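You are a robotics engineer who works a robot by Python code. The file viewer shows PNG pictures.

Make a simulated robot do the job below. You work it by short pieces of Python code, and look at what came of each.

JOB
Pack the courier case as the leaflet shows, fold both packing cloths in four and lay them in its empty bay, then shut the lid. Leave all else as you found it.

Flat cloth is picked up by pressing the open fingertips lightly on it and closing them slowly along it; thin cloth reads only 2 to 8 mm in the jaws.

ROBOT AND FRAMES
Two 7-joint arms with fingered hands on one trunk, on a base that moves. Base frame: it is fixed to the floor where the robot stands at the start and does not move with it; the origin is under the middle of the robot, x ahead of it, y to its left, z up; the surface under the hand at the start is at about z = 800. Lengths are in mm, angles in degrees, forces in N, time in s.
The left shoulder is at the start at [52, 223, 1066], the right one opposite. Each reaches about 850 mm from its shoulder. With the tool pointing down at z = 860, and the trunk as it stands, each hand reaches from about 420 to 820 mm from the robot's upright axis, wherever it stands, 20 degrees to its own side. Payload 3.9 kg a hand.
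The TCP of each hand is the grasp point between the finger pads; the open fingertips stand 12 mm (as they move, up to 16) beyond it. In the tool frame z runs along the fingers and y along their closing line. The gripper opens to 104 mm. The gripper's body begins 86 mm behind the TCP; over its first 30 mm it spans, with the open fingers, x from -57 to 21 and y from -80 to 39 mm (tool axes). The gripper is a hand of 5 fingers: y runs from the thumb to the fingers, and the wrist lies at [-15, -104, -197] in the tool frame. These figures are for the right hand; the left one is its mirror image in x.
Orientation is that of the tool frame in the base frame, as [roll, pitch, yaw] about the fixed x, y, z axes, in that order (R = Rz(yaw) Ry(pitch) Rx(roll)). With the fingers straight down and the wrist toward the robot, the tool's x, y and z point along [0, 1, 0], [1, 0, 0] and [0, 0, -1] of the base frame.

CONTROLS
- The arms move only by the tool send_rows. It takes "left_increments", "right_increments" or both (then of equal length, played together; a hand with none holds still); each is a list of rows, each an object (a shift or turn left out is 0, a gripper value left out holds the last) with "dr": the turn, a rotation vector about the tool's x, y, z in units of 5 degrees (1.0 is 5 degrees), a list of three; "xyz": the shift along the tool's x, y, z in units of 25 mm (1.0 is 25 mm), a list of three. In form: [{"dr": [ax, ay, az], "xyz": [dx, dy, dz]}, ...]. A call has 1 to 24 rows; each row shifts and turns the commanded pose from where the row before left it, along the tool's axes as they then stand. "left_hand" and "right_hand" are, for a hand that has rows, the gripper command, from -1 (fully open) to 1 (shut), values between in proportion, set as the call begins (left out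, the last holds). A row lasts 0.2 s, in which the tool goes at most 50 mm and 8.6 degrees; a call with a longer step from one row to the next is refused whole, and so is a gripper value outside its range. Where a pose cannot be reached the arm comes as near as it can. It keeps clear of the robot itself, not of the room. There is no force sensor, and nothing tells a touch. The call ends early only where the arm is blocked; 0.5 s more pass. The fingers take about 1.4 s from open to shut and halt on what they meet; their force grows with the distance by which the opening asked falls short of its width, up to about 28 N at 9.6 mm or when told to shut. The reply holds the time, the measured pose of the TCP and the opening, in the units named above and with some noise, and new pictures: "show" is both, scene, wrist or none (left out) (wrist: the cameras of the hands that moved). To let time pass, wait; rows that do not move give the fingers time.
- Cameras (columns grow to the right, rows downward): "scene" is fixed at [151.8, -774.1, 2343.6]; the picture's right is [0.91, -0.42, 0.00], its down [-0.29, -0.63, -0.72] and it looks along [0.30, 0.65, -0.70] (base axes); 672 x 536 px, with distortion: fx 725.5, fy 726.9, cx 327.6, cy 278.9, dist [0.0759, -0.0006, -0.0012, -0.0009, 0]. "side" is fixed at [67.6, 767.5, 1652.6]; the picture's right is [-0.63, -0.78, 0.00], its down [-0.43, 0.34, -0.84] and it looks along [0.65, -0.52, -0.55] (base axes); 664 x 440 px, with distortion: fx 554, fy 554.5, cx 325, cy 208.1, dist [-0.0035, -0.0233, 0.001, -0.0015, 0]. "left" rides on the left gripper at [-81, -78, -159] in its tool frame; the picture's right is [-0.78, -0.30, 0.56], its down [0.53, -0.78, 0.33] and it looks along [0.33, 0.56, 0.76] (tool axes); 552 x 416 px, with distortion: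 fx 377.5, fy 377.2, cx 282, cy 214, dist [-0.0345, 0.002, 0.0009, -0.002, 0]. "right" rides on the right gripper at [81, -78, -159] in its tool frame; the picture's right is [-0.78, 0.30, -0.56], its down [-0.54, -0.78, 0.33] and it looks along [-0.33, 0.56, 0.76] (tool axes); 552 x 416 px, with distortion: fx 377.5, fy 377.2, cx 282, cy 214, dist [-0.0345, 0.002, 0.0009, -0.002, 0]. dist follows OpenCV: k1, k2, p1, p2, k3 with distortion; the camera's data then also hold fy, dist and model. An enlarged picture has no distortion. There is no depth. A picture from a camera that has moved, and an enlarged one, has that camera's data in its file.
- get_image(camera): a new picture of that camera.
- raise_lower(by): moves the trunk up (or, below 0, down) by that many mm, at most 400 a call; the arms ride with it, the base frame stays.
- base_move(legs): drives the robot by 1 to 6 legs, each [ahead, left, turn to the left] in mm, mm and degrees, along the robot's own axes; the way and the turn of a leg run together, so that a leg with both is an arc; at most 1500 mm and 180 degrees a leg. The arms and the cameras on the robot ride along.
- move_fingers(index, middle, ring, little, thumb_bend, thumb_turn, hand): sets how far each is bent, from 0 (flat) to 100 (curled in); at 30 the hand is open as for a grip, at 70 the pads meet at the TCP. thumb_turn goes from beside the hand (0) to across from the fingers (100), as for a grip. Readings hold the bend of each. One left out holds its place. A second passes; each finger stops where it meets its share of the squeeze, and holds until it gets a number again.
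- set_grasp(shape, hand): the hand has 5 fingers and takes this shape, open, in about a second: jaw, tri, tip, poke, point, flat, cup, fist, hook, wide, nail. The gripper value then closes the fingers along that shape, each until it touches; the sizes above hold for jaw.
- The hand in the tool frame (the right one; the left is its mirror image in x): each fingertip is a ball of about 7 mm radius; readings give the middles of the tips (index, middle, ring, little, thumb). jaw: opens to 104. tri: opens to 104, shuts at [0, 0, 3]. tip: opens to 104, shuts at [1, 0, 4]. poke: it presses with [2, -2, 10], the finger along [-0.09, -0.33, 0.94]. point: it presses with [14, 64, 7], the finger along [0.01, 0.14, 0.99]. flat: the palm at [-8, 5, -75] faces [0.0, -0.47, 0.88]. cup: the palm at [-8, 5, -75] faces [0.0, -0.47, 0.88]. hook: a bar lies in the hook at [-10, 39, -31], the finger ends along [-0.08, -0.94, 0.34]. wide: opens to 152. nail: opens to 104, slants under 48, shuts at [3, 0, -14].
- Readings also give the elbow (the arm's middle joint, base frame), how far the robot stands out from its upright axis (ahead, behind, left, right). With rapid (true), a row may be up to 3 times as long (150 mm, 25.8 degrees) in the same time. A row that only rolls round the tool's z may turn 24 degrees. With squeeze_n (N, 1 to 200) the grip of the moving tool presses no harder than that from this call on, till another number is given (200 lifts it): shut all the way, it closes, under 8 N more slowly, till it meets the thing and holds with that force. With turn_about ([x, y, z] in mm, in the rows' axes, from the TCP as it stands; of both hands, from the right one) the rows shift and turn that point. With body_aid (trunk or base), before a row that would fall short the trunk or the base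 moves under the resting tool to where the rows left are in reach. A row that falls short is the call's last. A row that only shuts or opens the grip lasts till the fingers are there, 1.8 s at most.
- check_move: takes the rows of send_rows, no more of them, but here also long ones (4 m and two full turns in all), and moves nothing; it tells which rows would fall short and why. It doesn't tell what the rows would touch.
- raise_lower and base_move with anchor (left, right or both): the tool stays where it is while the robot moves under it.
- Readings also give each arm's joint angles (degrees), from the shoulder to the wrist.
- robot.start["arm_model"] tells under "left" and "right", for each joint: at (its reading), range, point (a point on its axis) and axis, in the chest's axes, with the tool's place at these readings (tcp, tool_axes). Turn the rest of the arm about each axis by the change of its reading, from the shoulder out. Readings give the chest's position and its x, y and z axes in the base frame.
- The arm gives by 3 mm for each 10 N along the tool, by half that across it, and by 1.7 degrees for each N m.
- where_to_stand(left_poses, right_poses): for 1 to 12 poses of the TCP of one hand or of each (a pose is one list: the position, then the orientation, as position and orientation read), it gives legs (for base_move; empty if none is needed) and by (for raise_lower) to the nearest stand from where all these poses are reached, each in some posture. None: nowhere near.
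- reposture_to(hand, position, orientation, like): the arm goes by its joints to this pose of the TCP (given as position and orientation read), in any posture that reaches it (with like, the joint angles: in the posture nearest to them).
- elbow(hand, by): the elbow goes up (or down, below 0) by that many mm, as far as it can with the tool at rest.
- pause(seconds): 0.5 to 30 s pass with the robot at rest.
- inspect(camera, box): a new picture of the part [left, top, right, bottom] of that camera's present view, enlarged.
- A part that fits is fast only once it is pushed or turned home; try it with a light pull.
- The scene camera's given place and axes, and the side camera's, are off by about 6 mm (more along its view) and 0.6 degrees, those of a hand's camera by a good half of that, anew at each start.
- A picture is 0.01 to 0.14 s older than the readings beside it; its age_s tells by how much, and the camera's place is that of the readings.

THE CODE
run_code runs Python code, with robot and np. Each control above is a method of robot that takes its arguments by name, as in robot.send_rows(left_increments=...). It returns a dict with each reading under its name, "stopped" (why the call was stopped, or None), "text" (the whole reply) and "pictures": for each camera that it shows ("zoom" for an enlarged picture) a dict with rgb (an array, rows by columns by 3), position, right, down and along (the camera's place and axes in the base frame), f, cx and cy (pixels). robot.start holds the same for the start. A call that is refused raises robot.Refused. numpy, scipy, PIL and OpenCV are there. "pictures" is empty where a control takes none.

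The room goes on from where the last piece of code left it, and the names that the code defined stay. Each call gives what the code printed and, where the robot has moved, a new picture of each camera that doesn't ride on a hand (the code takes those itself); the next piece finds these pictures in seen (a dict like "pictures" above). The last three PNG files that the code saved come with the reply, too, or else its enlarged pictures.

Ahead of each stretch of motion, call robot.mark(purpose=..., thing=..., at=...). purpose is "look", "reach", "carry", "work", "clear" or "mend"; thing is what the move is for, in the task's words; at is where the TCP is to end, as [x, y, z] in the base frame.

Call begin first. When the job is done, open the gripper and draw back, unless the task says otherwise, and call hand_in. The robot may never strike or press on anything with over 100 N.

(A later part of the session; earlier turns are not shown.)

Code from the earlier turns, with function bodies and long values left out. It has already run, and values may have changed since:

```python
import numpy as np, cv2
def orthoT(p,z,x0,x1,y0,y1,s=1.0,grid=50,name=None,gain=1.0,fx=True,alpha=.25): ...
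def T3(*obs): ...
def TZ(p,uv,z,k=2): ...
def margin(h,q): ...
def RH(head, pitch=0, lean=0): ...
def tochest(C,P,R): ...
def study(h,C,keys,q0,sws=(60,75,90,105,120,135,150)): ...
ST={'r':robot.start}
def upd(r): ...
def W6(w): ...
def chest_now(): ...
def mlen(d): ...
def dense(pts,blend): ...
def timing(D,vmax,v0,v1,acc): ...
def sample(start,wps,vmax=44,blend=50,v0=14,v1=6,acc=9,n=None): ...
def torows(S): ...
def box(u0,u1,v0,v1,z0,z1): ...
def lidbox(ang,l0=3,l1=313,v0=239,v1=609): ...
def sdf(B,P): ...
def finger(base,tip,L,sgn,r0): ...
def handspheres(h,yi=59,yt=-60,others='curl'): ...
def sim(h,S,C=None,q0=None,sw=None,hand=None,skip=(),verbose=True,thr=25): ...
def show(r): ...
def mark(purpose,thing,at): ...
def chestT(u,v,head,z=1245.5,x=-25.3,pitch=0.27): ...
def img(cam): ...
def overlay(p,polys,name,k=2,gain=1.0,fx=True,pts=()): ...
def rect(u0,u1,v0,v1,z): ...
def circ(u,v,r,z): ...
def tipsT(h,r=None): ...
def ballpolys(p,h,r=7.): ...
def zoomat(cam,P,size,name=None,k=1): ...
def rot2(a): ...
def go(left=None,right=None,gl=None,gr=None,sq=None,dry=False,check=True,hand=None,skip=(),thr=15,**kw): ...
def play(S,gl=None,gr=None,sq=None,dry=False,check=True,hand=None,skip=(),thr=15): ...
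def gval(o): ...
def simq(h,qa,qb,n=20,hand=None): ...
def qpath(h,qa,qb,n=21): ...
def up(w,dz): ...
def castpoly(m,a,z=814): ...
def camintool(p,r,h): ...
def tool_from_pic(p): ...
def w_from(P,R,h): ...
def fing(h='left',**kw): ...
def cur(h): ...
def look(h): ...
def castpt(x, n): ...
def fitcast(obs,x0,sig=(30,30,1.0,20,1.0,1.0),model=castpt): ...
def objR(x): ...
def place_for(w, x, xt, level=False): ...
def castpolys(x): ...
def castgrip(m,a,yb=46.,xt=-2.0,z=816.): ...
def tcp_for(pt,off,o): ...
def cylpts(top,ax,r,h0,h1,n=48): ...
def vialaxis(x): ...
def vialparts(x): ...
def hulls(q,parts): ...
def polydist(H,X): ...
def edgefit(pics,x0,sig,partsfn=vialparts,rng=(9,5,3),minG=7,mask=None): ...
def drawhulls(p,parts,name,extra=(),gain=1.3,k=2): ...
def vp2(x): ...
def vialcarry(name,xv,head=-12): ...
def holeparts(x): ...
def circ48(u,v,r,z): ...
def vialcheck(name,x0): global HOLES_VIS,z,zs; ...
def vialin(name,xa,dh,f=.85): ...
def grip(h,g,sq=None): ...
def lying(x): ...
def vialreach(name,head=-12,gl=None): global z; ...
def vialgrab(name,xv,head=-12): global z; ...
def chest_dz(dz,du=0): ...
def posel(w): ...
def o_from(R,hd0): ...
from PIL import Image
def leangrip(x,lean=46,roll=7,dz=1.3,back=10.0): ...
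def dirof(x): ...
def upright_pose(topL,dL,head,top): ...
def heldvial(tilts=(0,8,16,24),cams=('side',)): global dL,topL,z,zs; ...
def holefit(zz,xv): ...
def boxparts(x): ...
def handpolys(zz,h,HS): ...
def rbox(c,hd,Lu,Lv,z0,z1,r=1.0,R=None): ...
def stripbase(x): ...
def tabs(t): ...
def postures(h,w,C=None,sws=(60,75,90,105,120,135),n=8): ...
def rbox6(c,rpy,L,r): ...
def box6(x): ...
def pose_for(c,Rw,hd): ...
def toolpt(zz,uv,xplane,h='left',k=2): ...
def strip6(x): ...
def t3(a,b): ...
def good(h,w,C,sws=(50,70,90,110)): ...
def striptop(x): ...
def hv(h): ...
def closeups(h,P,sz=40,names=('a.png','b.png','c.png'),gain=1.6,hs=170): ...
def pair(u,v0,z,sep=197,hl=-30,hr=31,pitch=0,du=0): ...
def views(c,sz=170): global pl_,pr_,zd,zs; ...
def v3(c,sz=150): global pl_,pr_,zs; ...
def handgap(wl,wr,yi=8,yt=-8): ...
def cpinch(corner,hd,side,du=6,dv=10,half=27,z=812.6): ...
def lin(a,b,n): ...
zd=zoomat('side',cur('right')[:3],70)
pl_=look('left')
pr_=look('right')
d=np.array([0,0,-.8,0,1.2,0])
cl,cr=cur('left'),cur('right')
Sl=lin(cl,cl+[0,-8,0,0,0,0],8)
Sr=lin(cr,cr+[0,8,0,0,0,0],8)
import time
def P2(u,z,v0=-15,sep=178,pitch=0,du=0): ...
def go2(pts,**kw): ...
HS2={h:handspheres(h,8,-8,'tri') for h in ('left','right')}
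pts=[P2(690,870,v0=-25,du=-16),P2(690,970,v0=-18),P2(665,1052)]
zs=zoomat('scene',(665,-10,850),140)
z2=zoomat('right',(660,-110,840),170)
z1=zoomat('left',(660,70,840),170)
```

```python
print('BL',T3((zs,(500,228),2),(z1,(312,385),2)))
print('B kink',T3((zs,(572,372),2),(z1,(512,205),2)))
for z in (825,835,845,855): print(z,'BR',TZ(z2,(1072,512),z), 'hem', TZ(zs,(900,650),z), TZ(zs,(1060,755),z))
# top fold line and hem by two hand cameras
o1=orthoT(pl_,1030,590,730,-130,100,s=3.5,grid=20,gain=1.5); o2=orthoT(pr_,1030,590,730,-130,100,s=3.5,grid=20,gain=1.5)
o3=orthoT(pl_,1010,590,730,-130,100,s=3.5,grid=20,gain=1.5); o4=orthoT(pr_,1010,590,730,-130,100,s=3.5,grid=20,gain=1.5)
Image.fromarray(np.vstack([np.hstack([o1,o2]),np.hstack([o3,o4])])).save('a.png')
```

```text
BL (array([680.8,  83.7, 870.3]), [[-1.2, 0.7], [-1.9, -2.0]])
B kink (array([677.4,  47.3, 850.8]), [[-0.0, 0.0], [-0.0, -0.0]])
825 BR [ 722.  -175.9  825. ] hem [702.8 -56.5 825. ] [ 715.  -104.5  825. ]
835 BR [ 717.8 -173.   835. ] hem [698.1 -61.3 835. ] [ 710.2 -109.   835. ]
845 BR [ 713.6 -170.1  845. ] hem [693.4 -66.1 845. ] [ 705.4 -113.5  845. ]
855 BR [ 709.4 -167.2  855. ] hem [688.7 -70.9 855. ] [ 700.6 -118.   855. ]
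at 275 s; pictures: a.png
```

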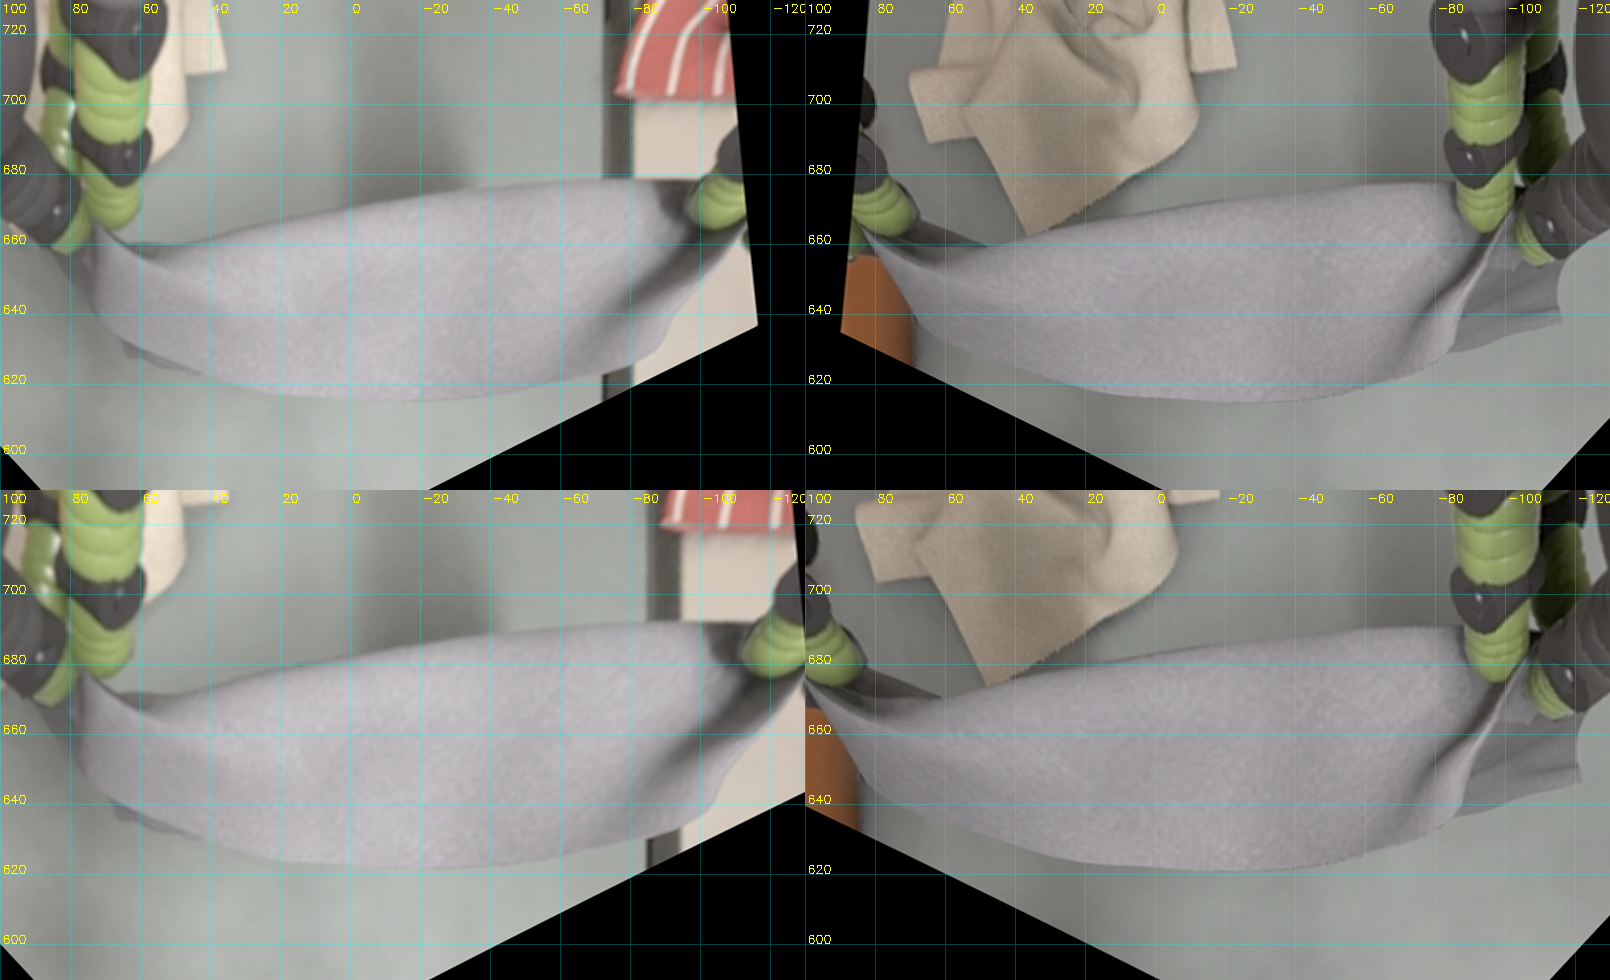

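```python
pts=[P2(630,1035,v0=-8),P2(622,1012,v0=-5),P2(650,990,v0=-5),P2(692,966,v0=-5),P2(735,948,v0=-5)]
go2(pts,dry=True,vmax=24,v0=10,blend=14,hand=HS2,skip=('table',))
go2(pts,vmax=24,v0=10,blend=14)
time.sleep(.3)
views((700,-15,850),220); print(np.array(ST['r']['left_fingertips'])[[0,1,4]],np.array(ST['r']['right_fingertips'])[[0,1,4]])
```

```text
left n=10 margin(10, 'j4', 3) fails[] q_end [ 93  42 -96 111  61 -58  50] {}
right n=10 margin(10, 'j4', 3) fails[] q_end [ 106   39 -112  111   64  -49   57] {}
every row is in reach
left fingertips at the last pose, as now bent (base frame): [[700.0, 227.0, 943.0], [709.0, 243.0, 943.0], [705.0, 261.0, 1013.0], [707.0, 272.0, 1018.0], [694.0, 239.0, 943.0]]
right fingertips at the last pose, as now bent (base frame): [[735.0, 70.0, 945.0], [749.0, 57.0, 944.0], [751.0, 38.0, 1014.0], [758.0, 28.0, 1019.0], [731.0, 53.0, 945.0]]
t=277.6 rows=10 stopped=None
 left: [735.7  83.  947.1 -28.   -0.3   0.2] err [ 0.7 -1.  -0.9 -0.  -0.3  0.2] open 0.2 q [ 94  41 -98 111  61 -58  51] sw 96 elbow [ 523.2  418.7 1179.5]
 right: [734.4 -94.7 949.2  27.9  -0.2  -0. ] err [-0.6 -0.7  1.2 -0.1 -0.2 -0. ] open 0.0 q [ 109   38 -115  111   64  -47   59] sw 110 elbow [ 529.9 -419.7 1242.2]
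[[-8.5  1.4  3.5]
 [ 9.   5.4  3.6]
 [ 0.3 -8.6  4.2]] [[ 10.    2.7   4.1]
 [ -8.6   5.7   4.9]
 [  0.  -10.9   3.8]]
at 279 s; pictures: scene, side, a.png, b.png, c.png
```

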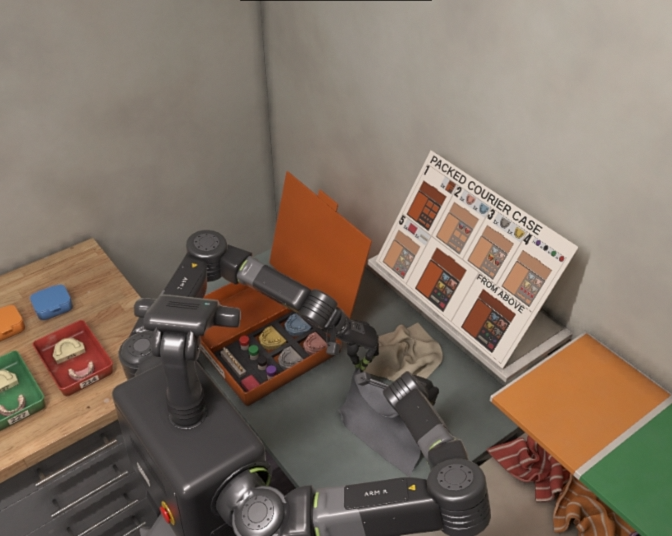

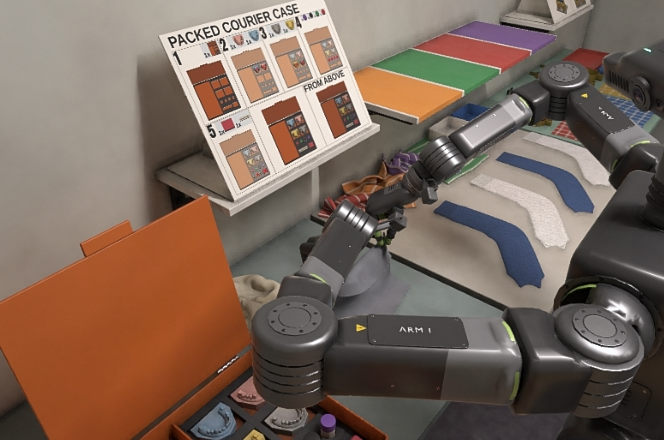

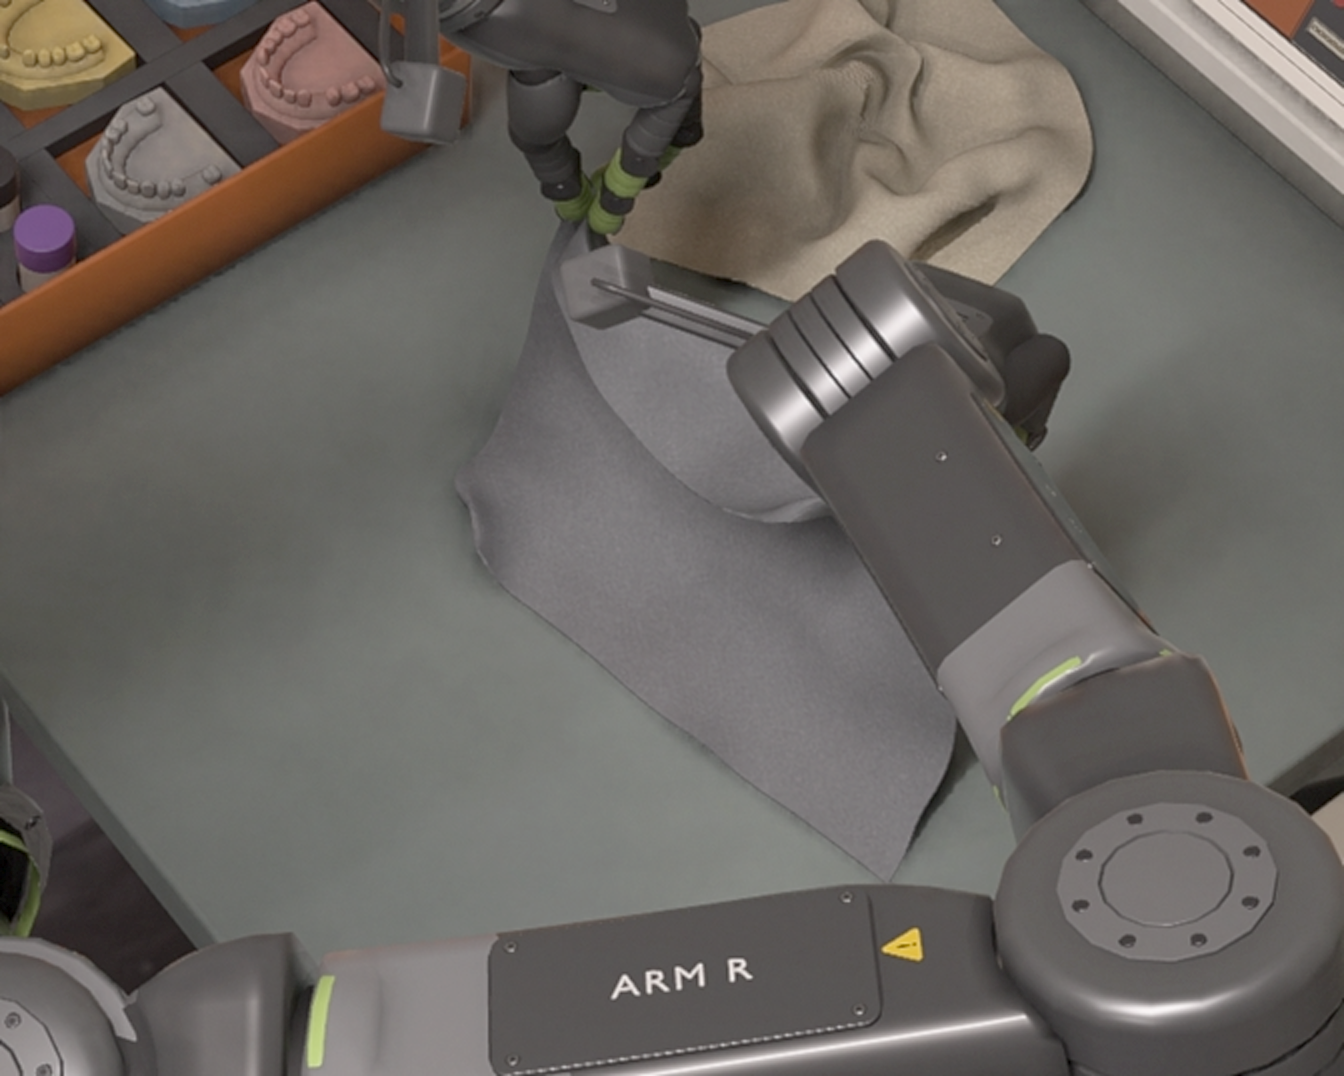

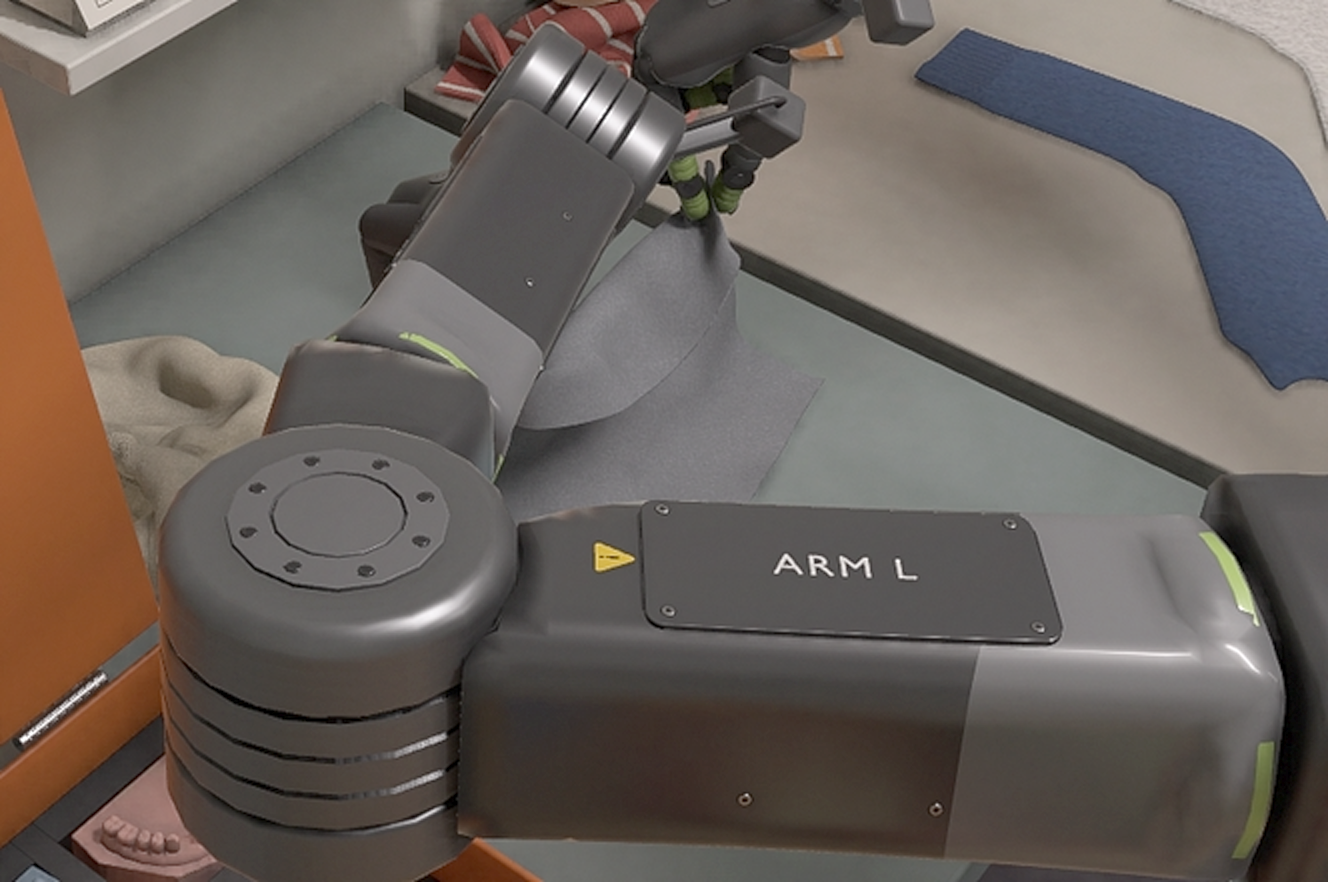

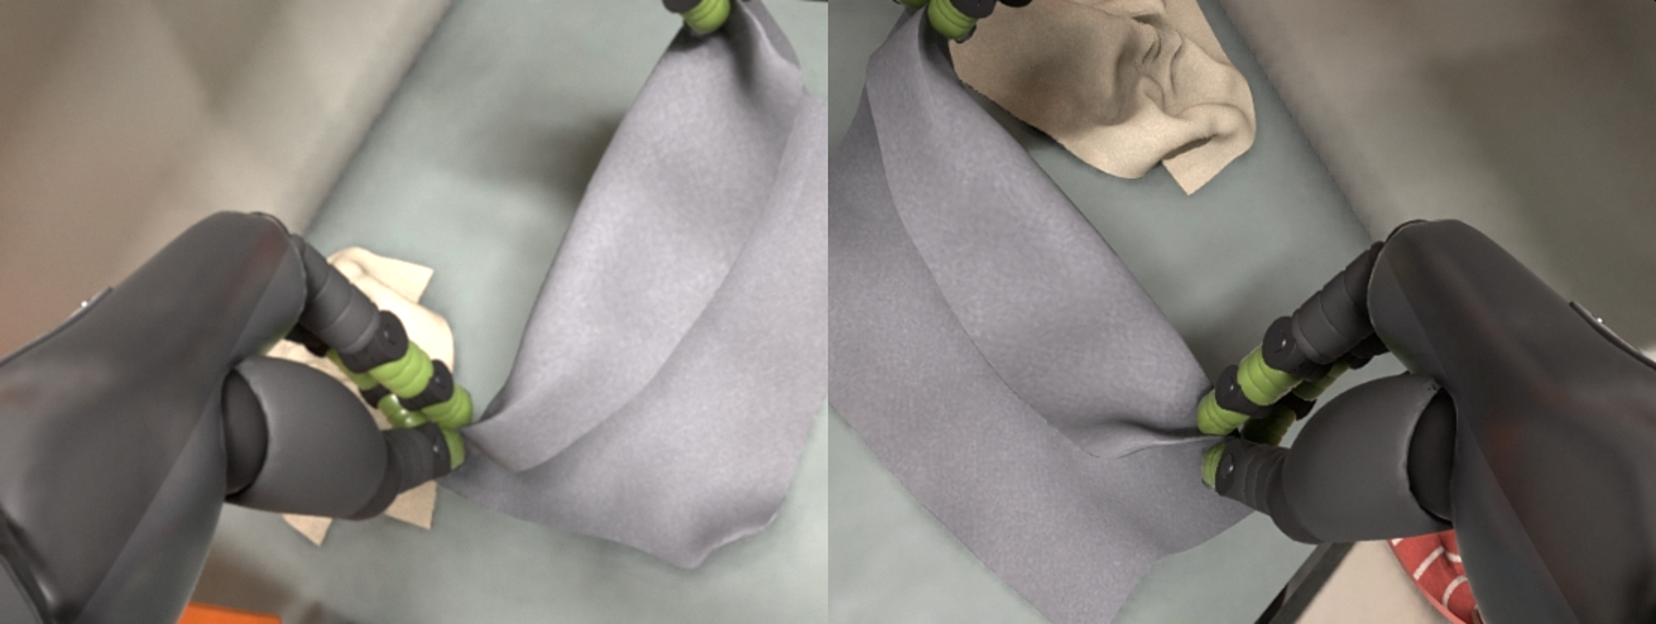

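```python
for uv in [(457,485),(478,550),(500,585),(680,730),(890,882),(955,735)]: print(uv,TZ(zs,uv,803))
z3=zoomat('scene',(665,85,805),50); drawhulls(z3,[],'a.png',gain=1.8)
z1=zoomat('left',(665,85,805),130); drawhulls(z1,[],'b.png',gain=1.6)
orthoT(zs,802,580,860,-190,170,s=3,grid=20,gain=1.5,name='c.png');
```

```text
(457, 485) [668.4  88.1 803. ]
(478, 550) [655.5  57.  803. ]
(500, 585) [652.3  37.9 803. ]
(680, 730) [667.5 -60.  803. ]
(890, 882) [ 689.2 -161.9  803. ]
(955, 735) [ 753.8 -127.9  803. ]
at 283 s; pictures: a.png, b.png, c.png
```

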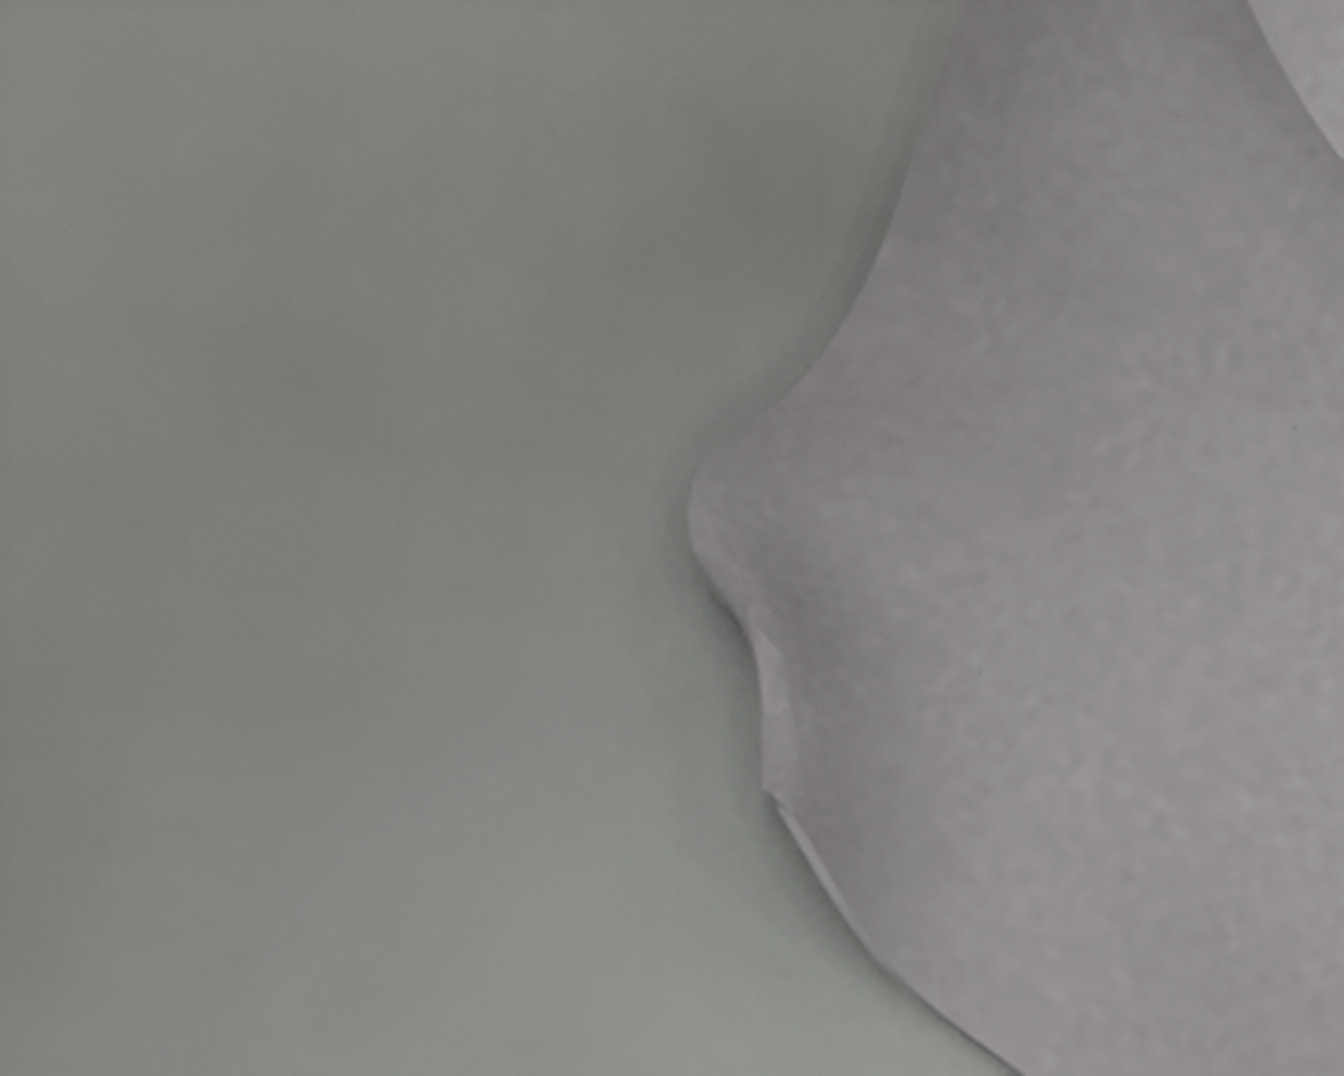

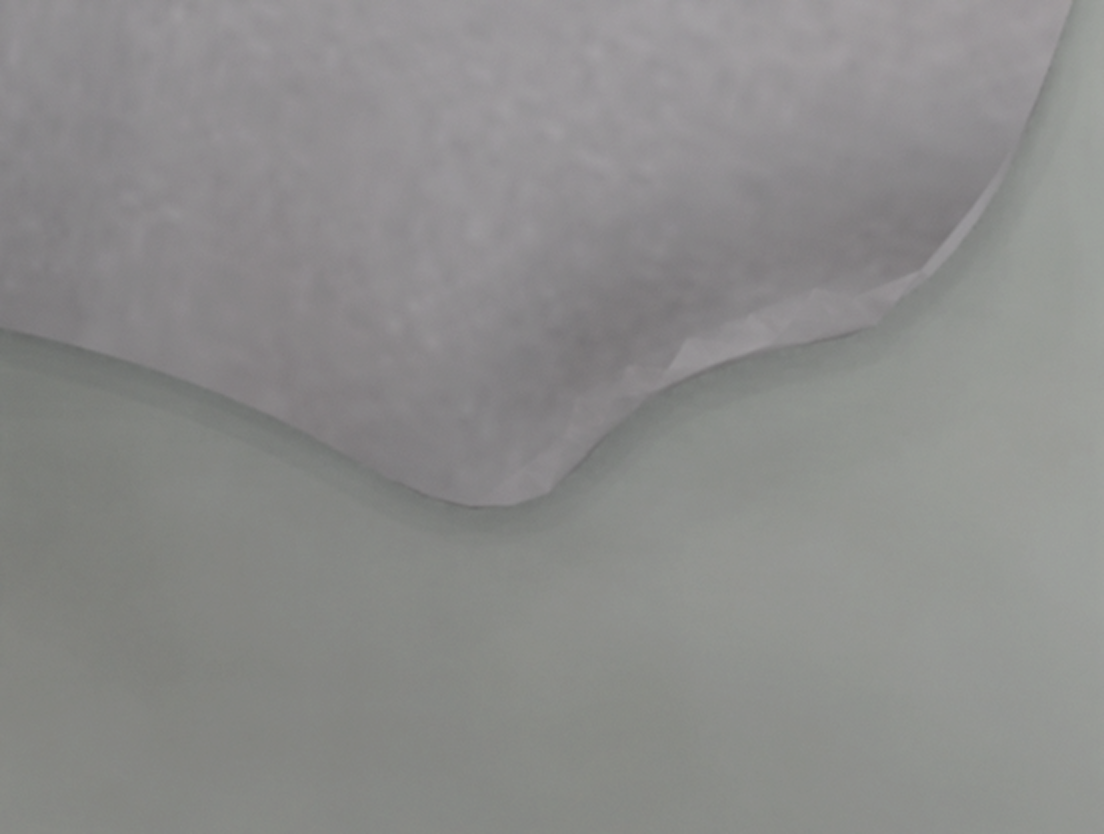

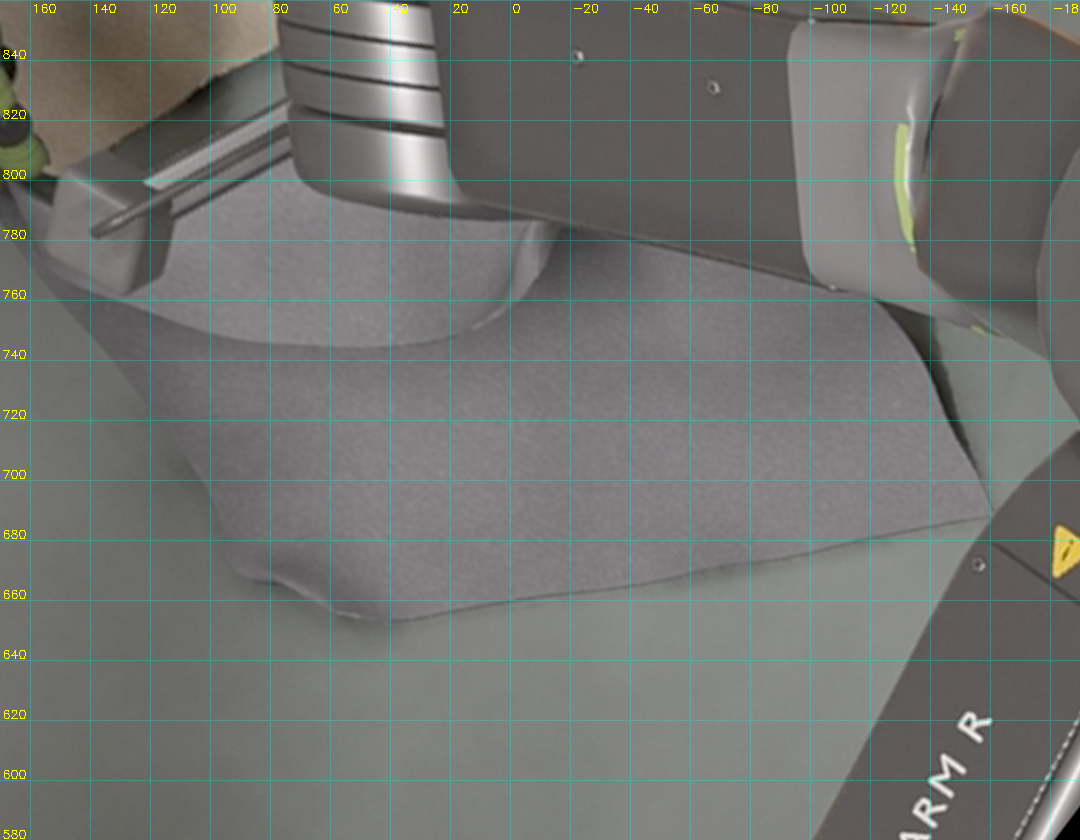

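```python
wl=[np.r_[752,76,925,-23,0,0],np.r_[764,70,903,-19,0,0]]
wr=[np.r_[778,-101,916,33,0,0],np.r_[797,-106,882,36,0,0]]
print(handgap(wl[-1],wr[-1]))
go(left=wl,right=wr,dry=True,vmax=20,v0=10,blend=14,hand=HS2,skip=('table',))
go(left=wl,right=wr,vmax=20,v0=10,blend=14)
time.sleep(.3)
views((720,-25,830),200); print(np.array(ST['r']['left_fingertips'])[[0,1,4]],np.array(ST['r']['right_fingertips'])[[0,1,4]])
```

```text
(54.1, 'cam', 'cam')
left n=6 margin(33, 'j4', 0) fails[] q_end [ 89  35 -99 104  52 -58  62] {}
right n=6 margin(31, 'j3', 2) fails[] q_end [  98   34 -115   92   72  -34   35] {}
every row is in reach
left fingertips at the last pose, as now bent (base frame): [[733.0, 220.0, 899.0], [739.0, 237.0, 899.0], [732.0, 254.0, 969.0], [732.0, 266.0, 974.0], [724.0, 231.0, 899.0]]
right fingertips at the last pose, as now bent (base frame): [[797.0, 71.0, 879.0], [813.0, 61.0, 878.0], [818.0, 41.0, 948.0], [826.0, 32.0, 953.0], [795.0, 54.0, 879.0]]
t=285.2 rows=6 stopped=None
 left: [764.3  72.1 904.  -19.    0.2  -0.2] err [ 0.3  2.1  1.  -0.   0.2 -0.2] open 0.2 q [ 90  36 -99 104  52 -58  62] sw 96 elbow [ 541.9  390.4 1155.4]
 right: [ 797.7 -106.9  882.9   35.5    0.6    0.2] err [ 0.7 -0.9  0.9 -0.5  0.6  0.2] open 0.0 q [ 100   34 -119   93   73  -32   36] sw 112 elbow [ 547.3 -398.1 1205.5]
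[[-8.5  1.4  3.5]
 [ 9.   5.4  3.6]
 [ 0.3 -8.6  4.2]] [[ 10.    2.7   4.1]
 [ -8.6   5.7   4.9]
 [  0.  -10.9   3.8]]
at 287 s; pictures: scene, side, a.png, b.png, c.png
```

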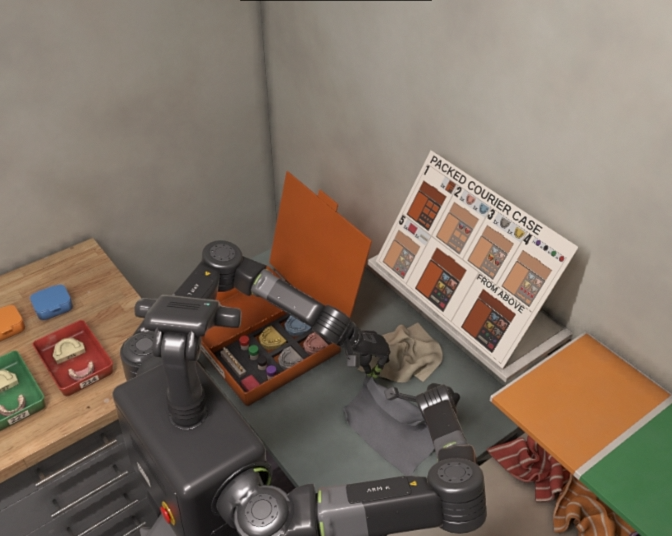

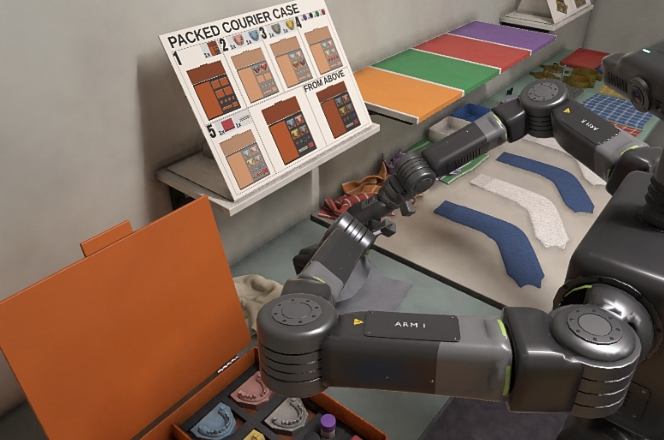

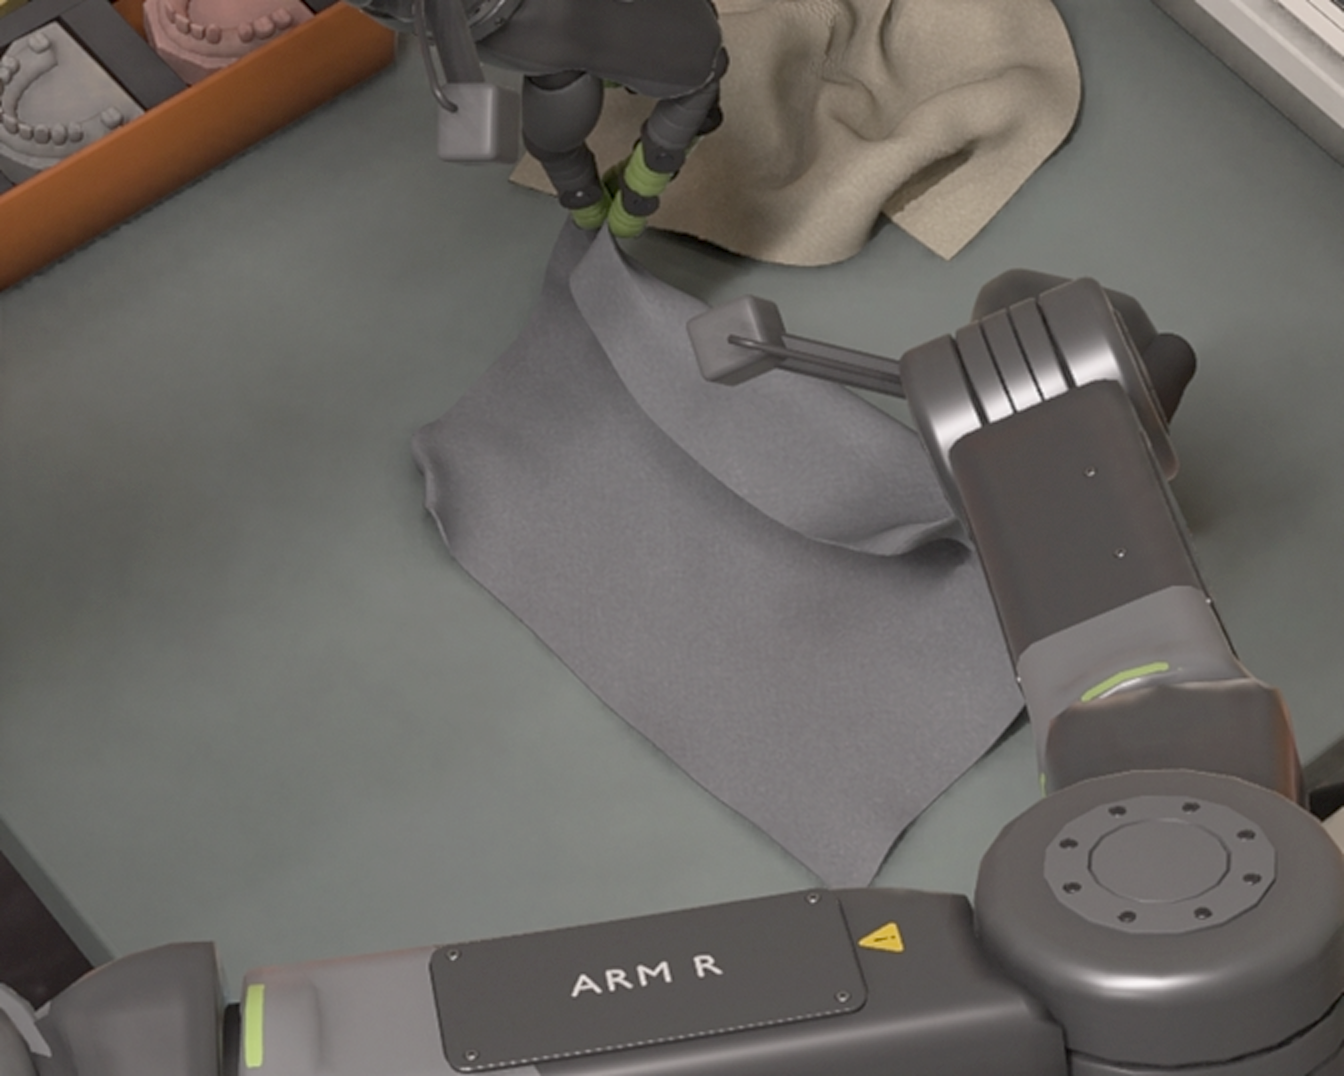

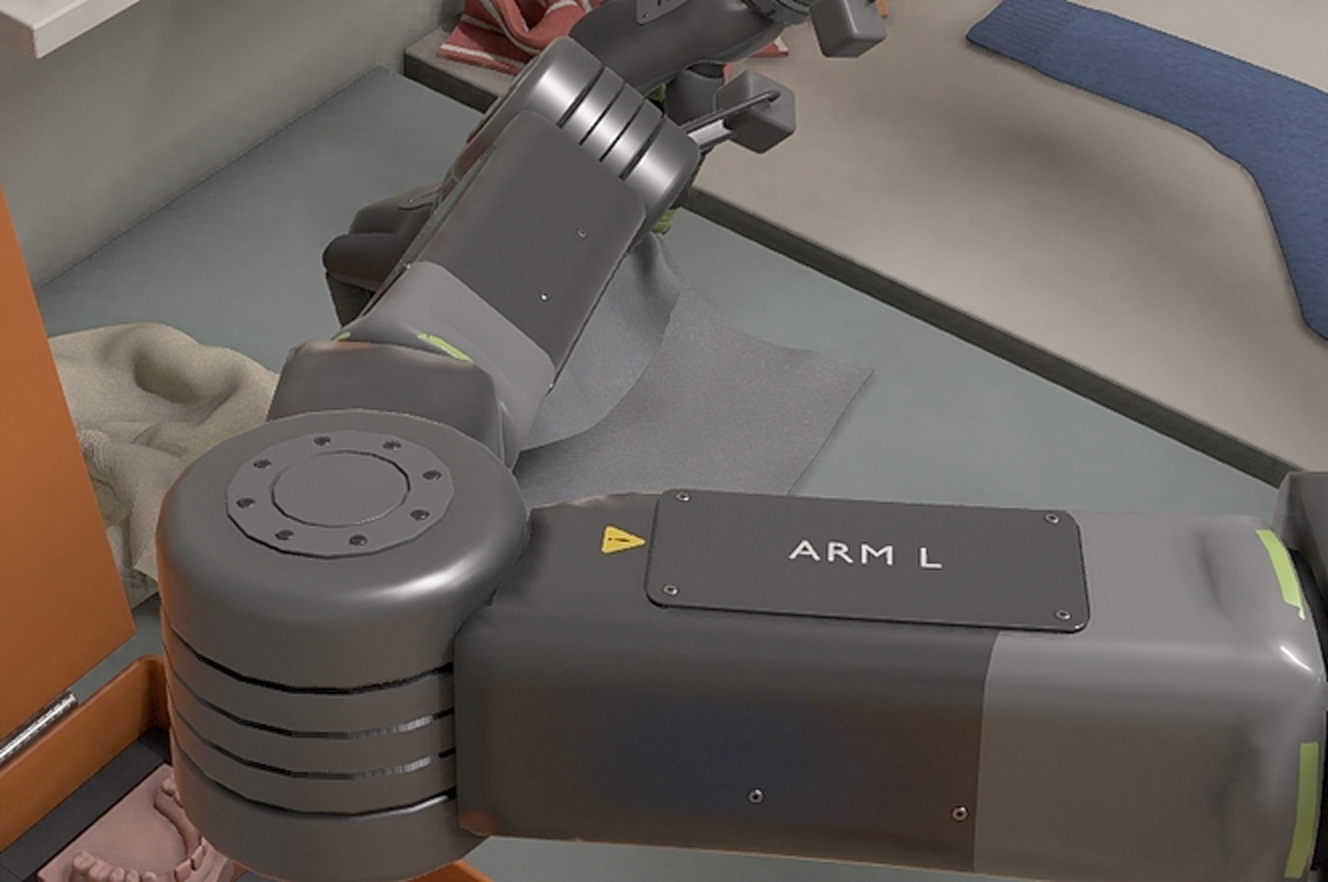

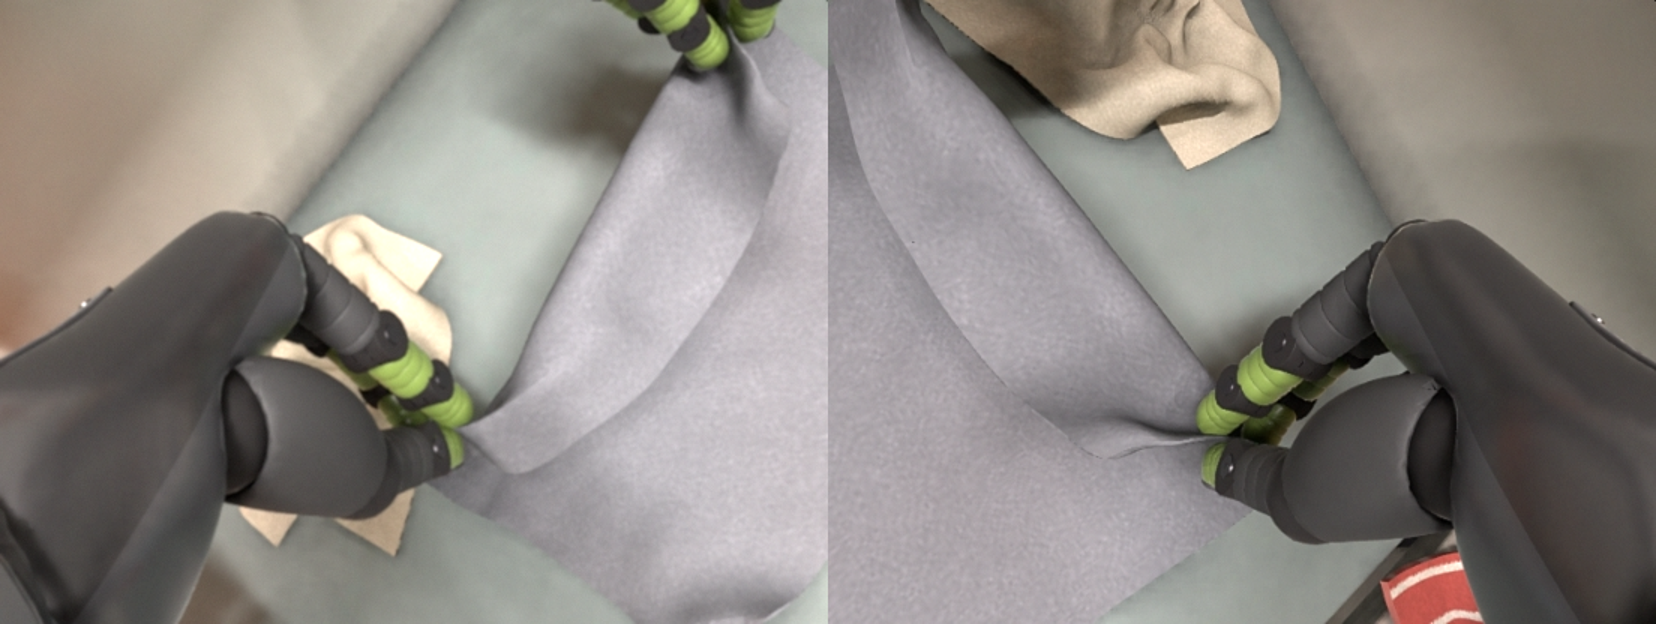

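```python
for uv in [(413,440),(428,505),(455,560),(650,740),(820,885),(868,885),(905,830),(1025,712),(470,390),(515,340)]: print(uv,TZ(zs,uv,803))
print('BR side',TZ(zd,(873,371),802))
o1=orthoT(zs,802,600,880,-190,170,s=2.3,grid=20,gain=1.5); o2=orthoT(zd,802,600,880,-190,170,s=2.3,grid=20,gain=1.5)
Image.fromarray(np.hstack([o1,o2])).save('a.png')
```

```text
(413, 440) [683.6  88.  803. ]
(428, 505) [669.8  60.9 803. ]
(455, 560) [662.7  35.2 803. ]
(650, 740) [671.3 -68.7 803. ]
(820, 885) [ 681.5 -150.6  803. ]
(868, 885) [ 695.1 -160.8  803. ]
(905, 830) [ 720.4 -152.1  803. ]
(1025, 712) [ 788.  -141.9  803. ]
(470, 390) [715.5  93.3 803. ]
(515, 340) [744.3 101.5 803. ]
BR side [ 686.  -162.9  802. ]
at 287 s; pictures: a.png
```

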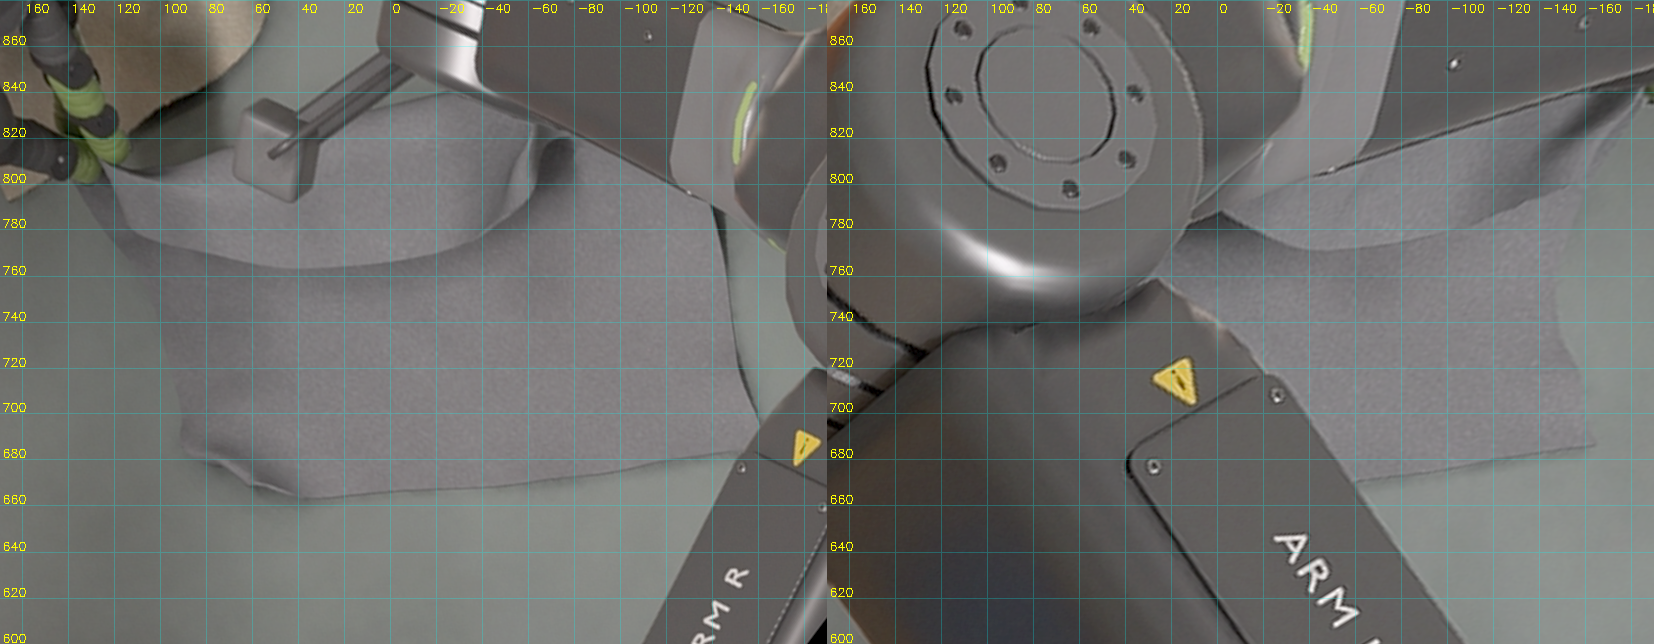

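```python
wl=[np.r_[768,70,890,-20,0,0],np.r_[742,66,878,-21,0,0],np.r_[716,62,860,-22,0,0],np.r_[706,61,846,-22,0,0]]
wr=[np.r_[796,-108,872,35,0,0],np.r_[772,-112,865,35,0,0],np.r_[748,-116,853,34,0,0],np.r_[739,-117,843,34,0,0]]
go(left=wl,right=wr,vmax=16,v0=8,blend=14)
time.sleep(.3)
views((720,-25,830),200); print(np.array(ST['r']['left_fingertips'])[[0,1,4]],np.array(ST['r']['right_fingertips'])[[0,1,4]])
```

```text
t=292.1 rows=7 stopped=None
 left: [705.6  61.3 845.2 -21.9  -0.3   0. ] err [-0.4  0.3 -0.8  0.1 -0.3  0. ] open 0.2 q [  82   37 -102  112   40  -59   69] sw 95 elbow [ 535.3  396.7 1115.3]
 right: [ 739.5 -117.5  841.2   33.9   -0.4    0. ] err [ 0.5 -0.5 -1.8 -0.1 -0.4  0. ] open 0.0 q [  95   40 -119  104   53  -36   53] sw 110 elbow [ 531.1 -425.4 1178.1]
[[-8.9  1.9  3.8]
 [ 9.   5.4  3.6]
 [ 0.7 -7.5  3.9]] [[ 10.    2.7   4.1]
 [ -8.6   5.7   4.9]
 [  0.  -10.9   3.8]]
at 293 s; pictures: scene, side, a.png, b.png, c.png
```

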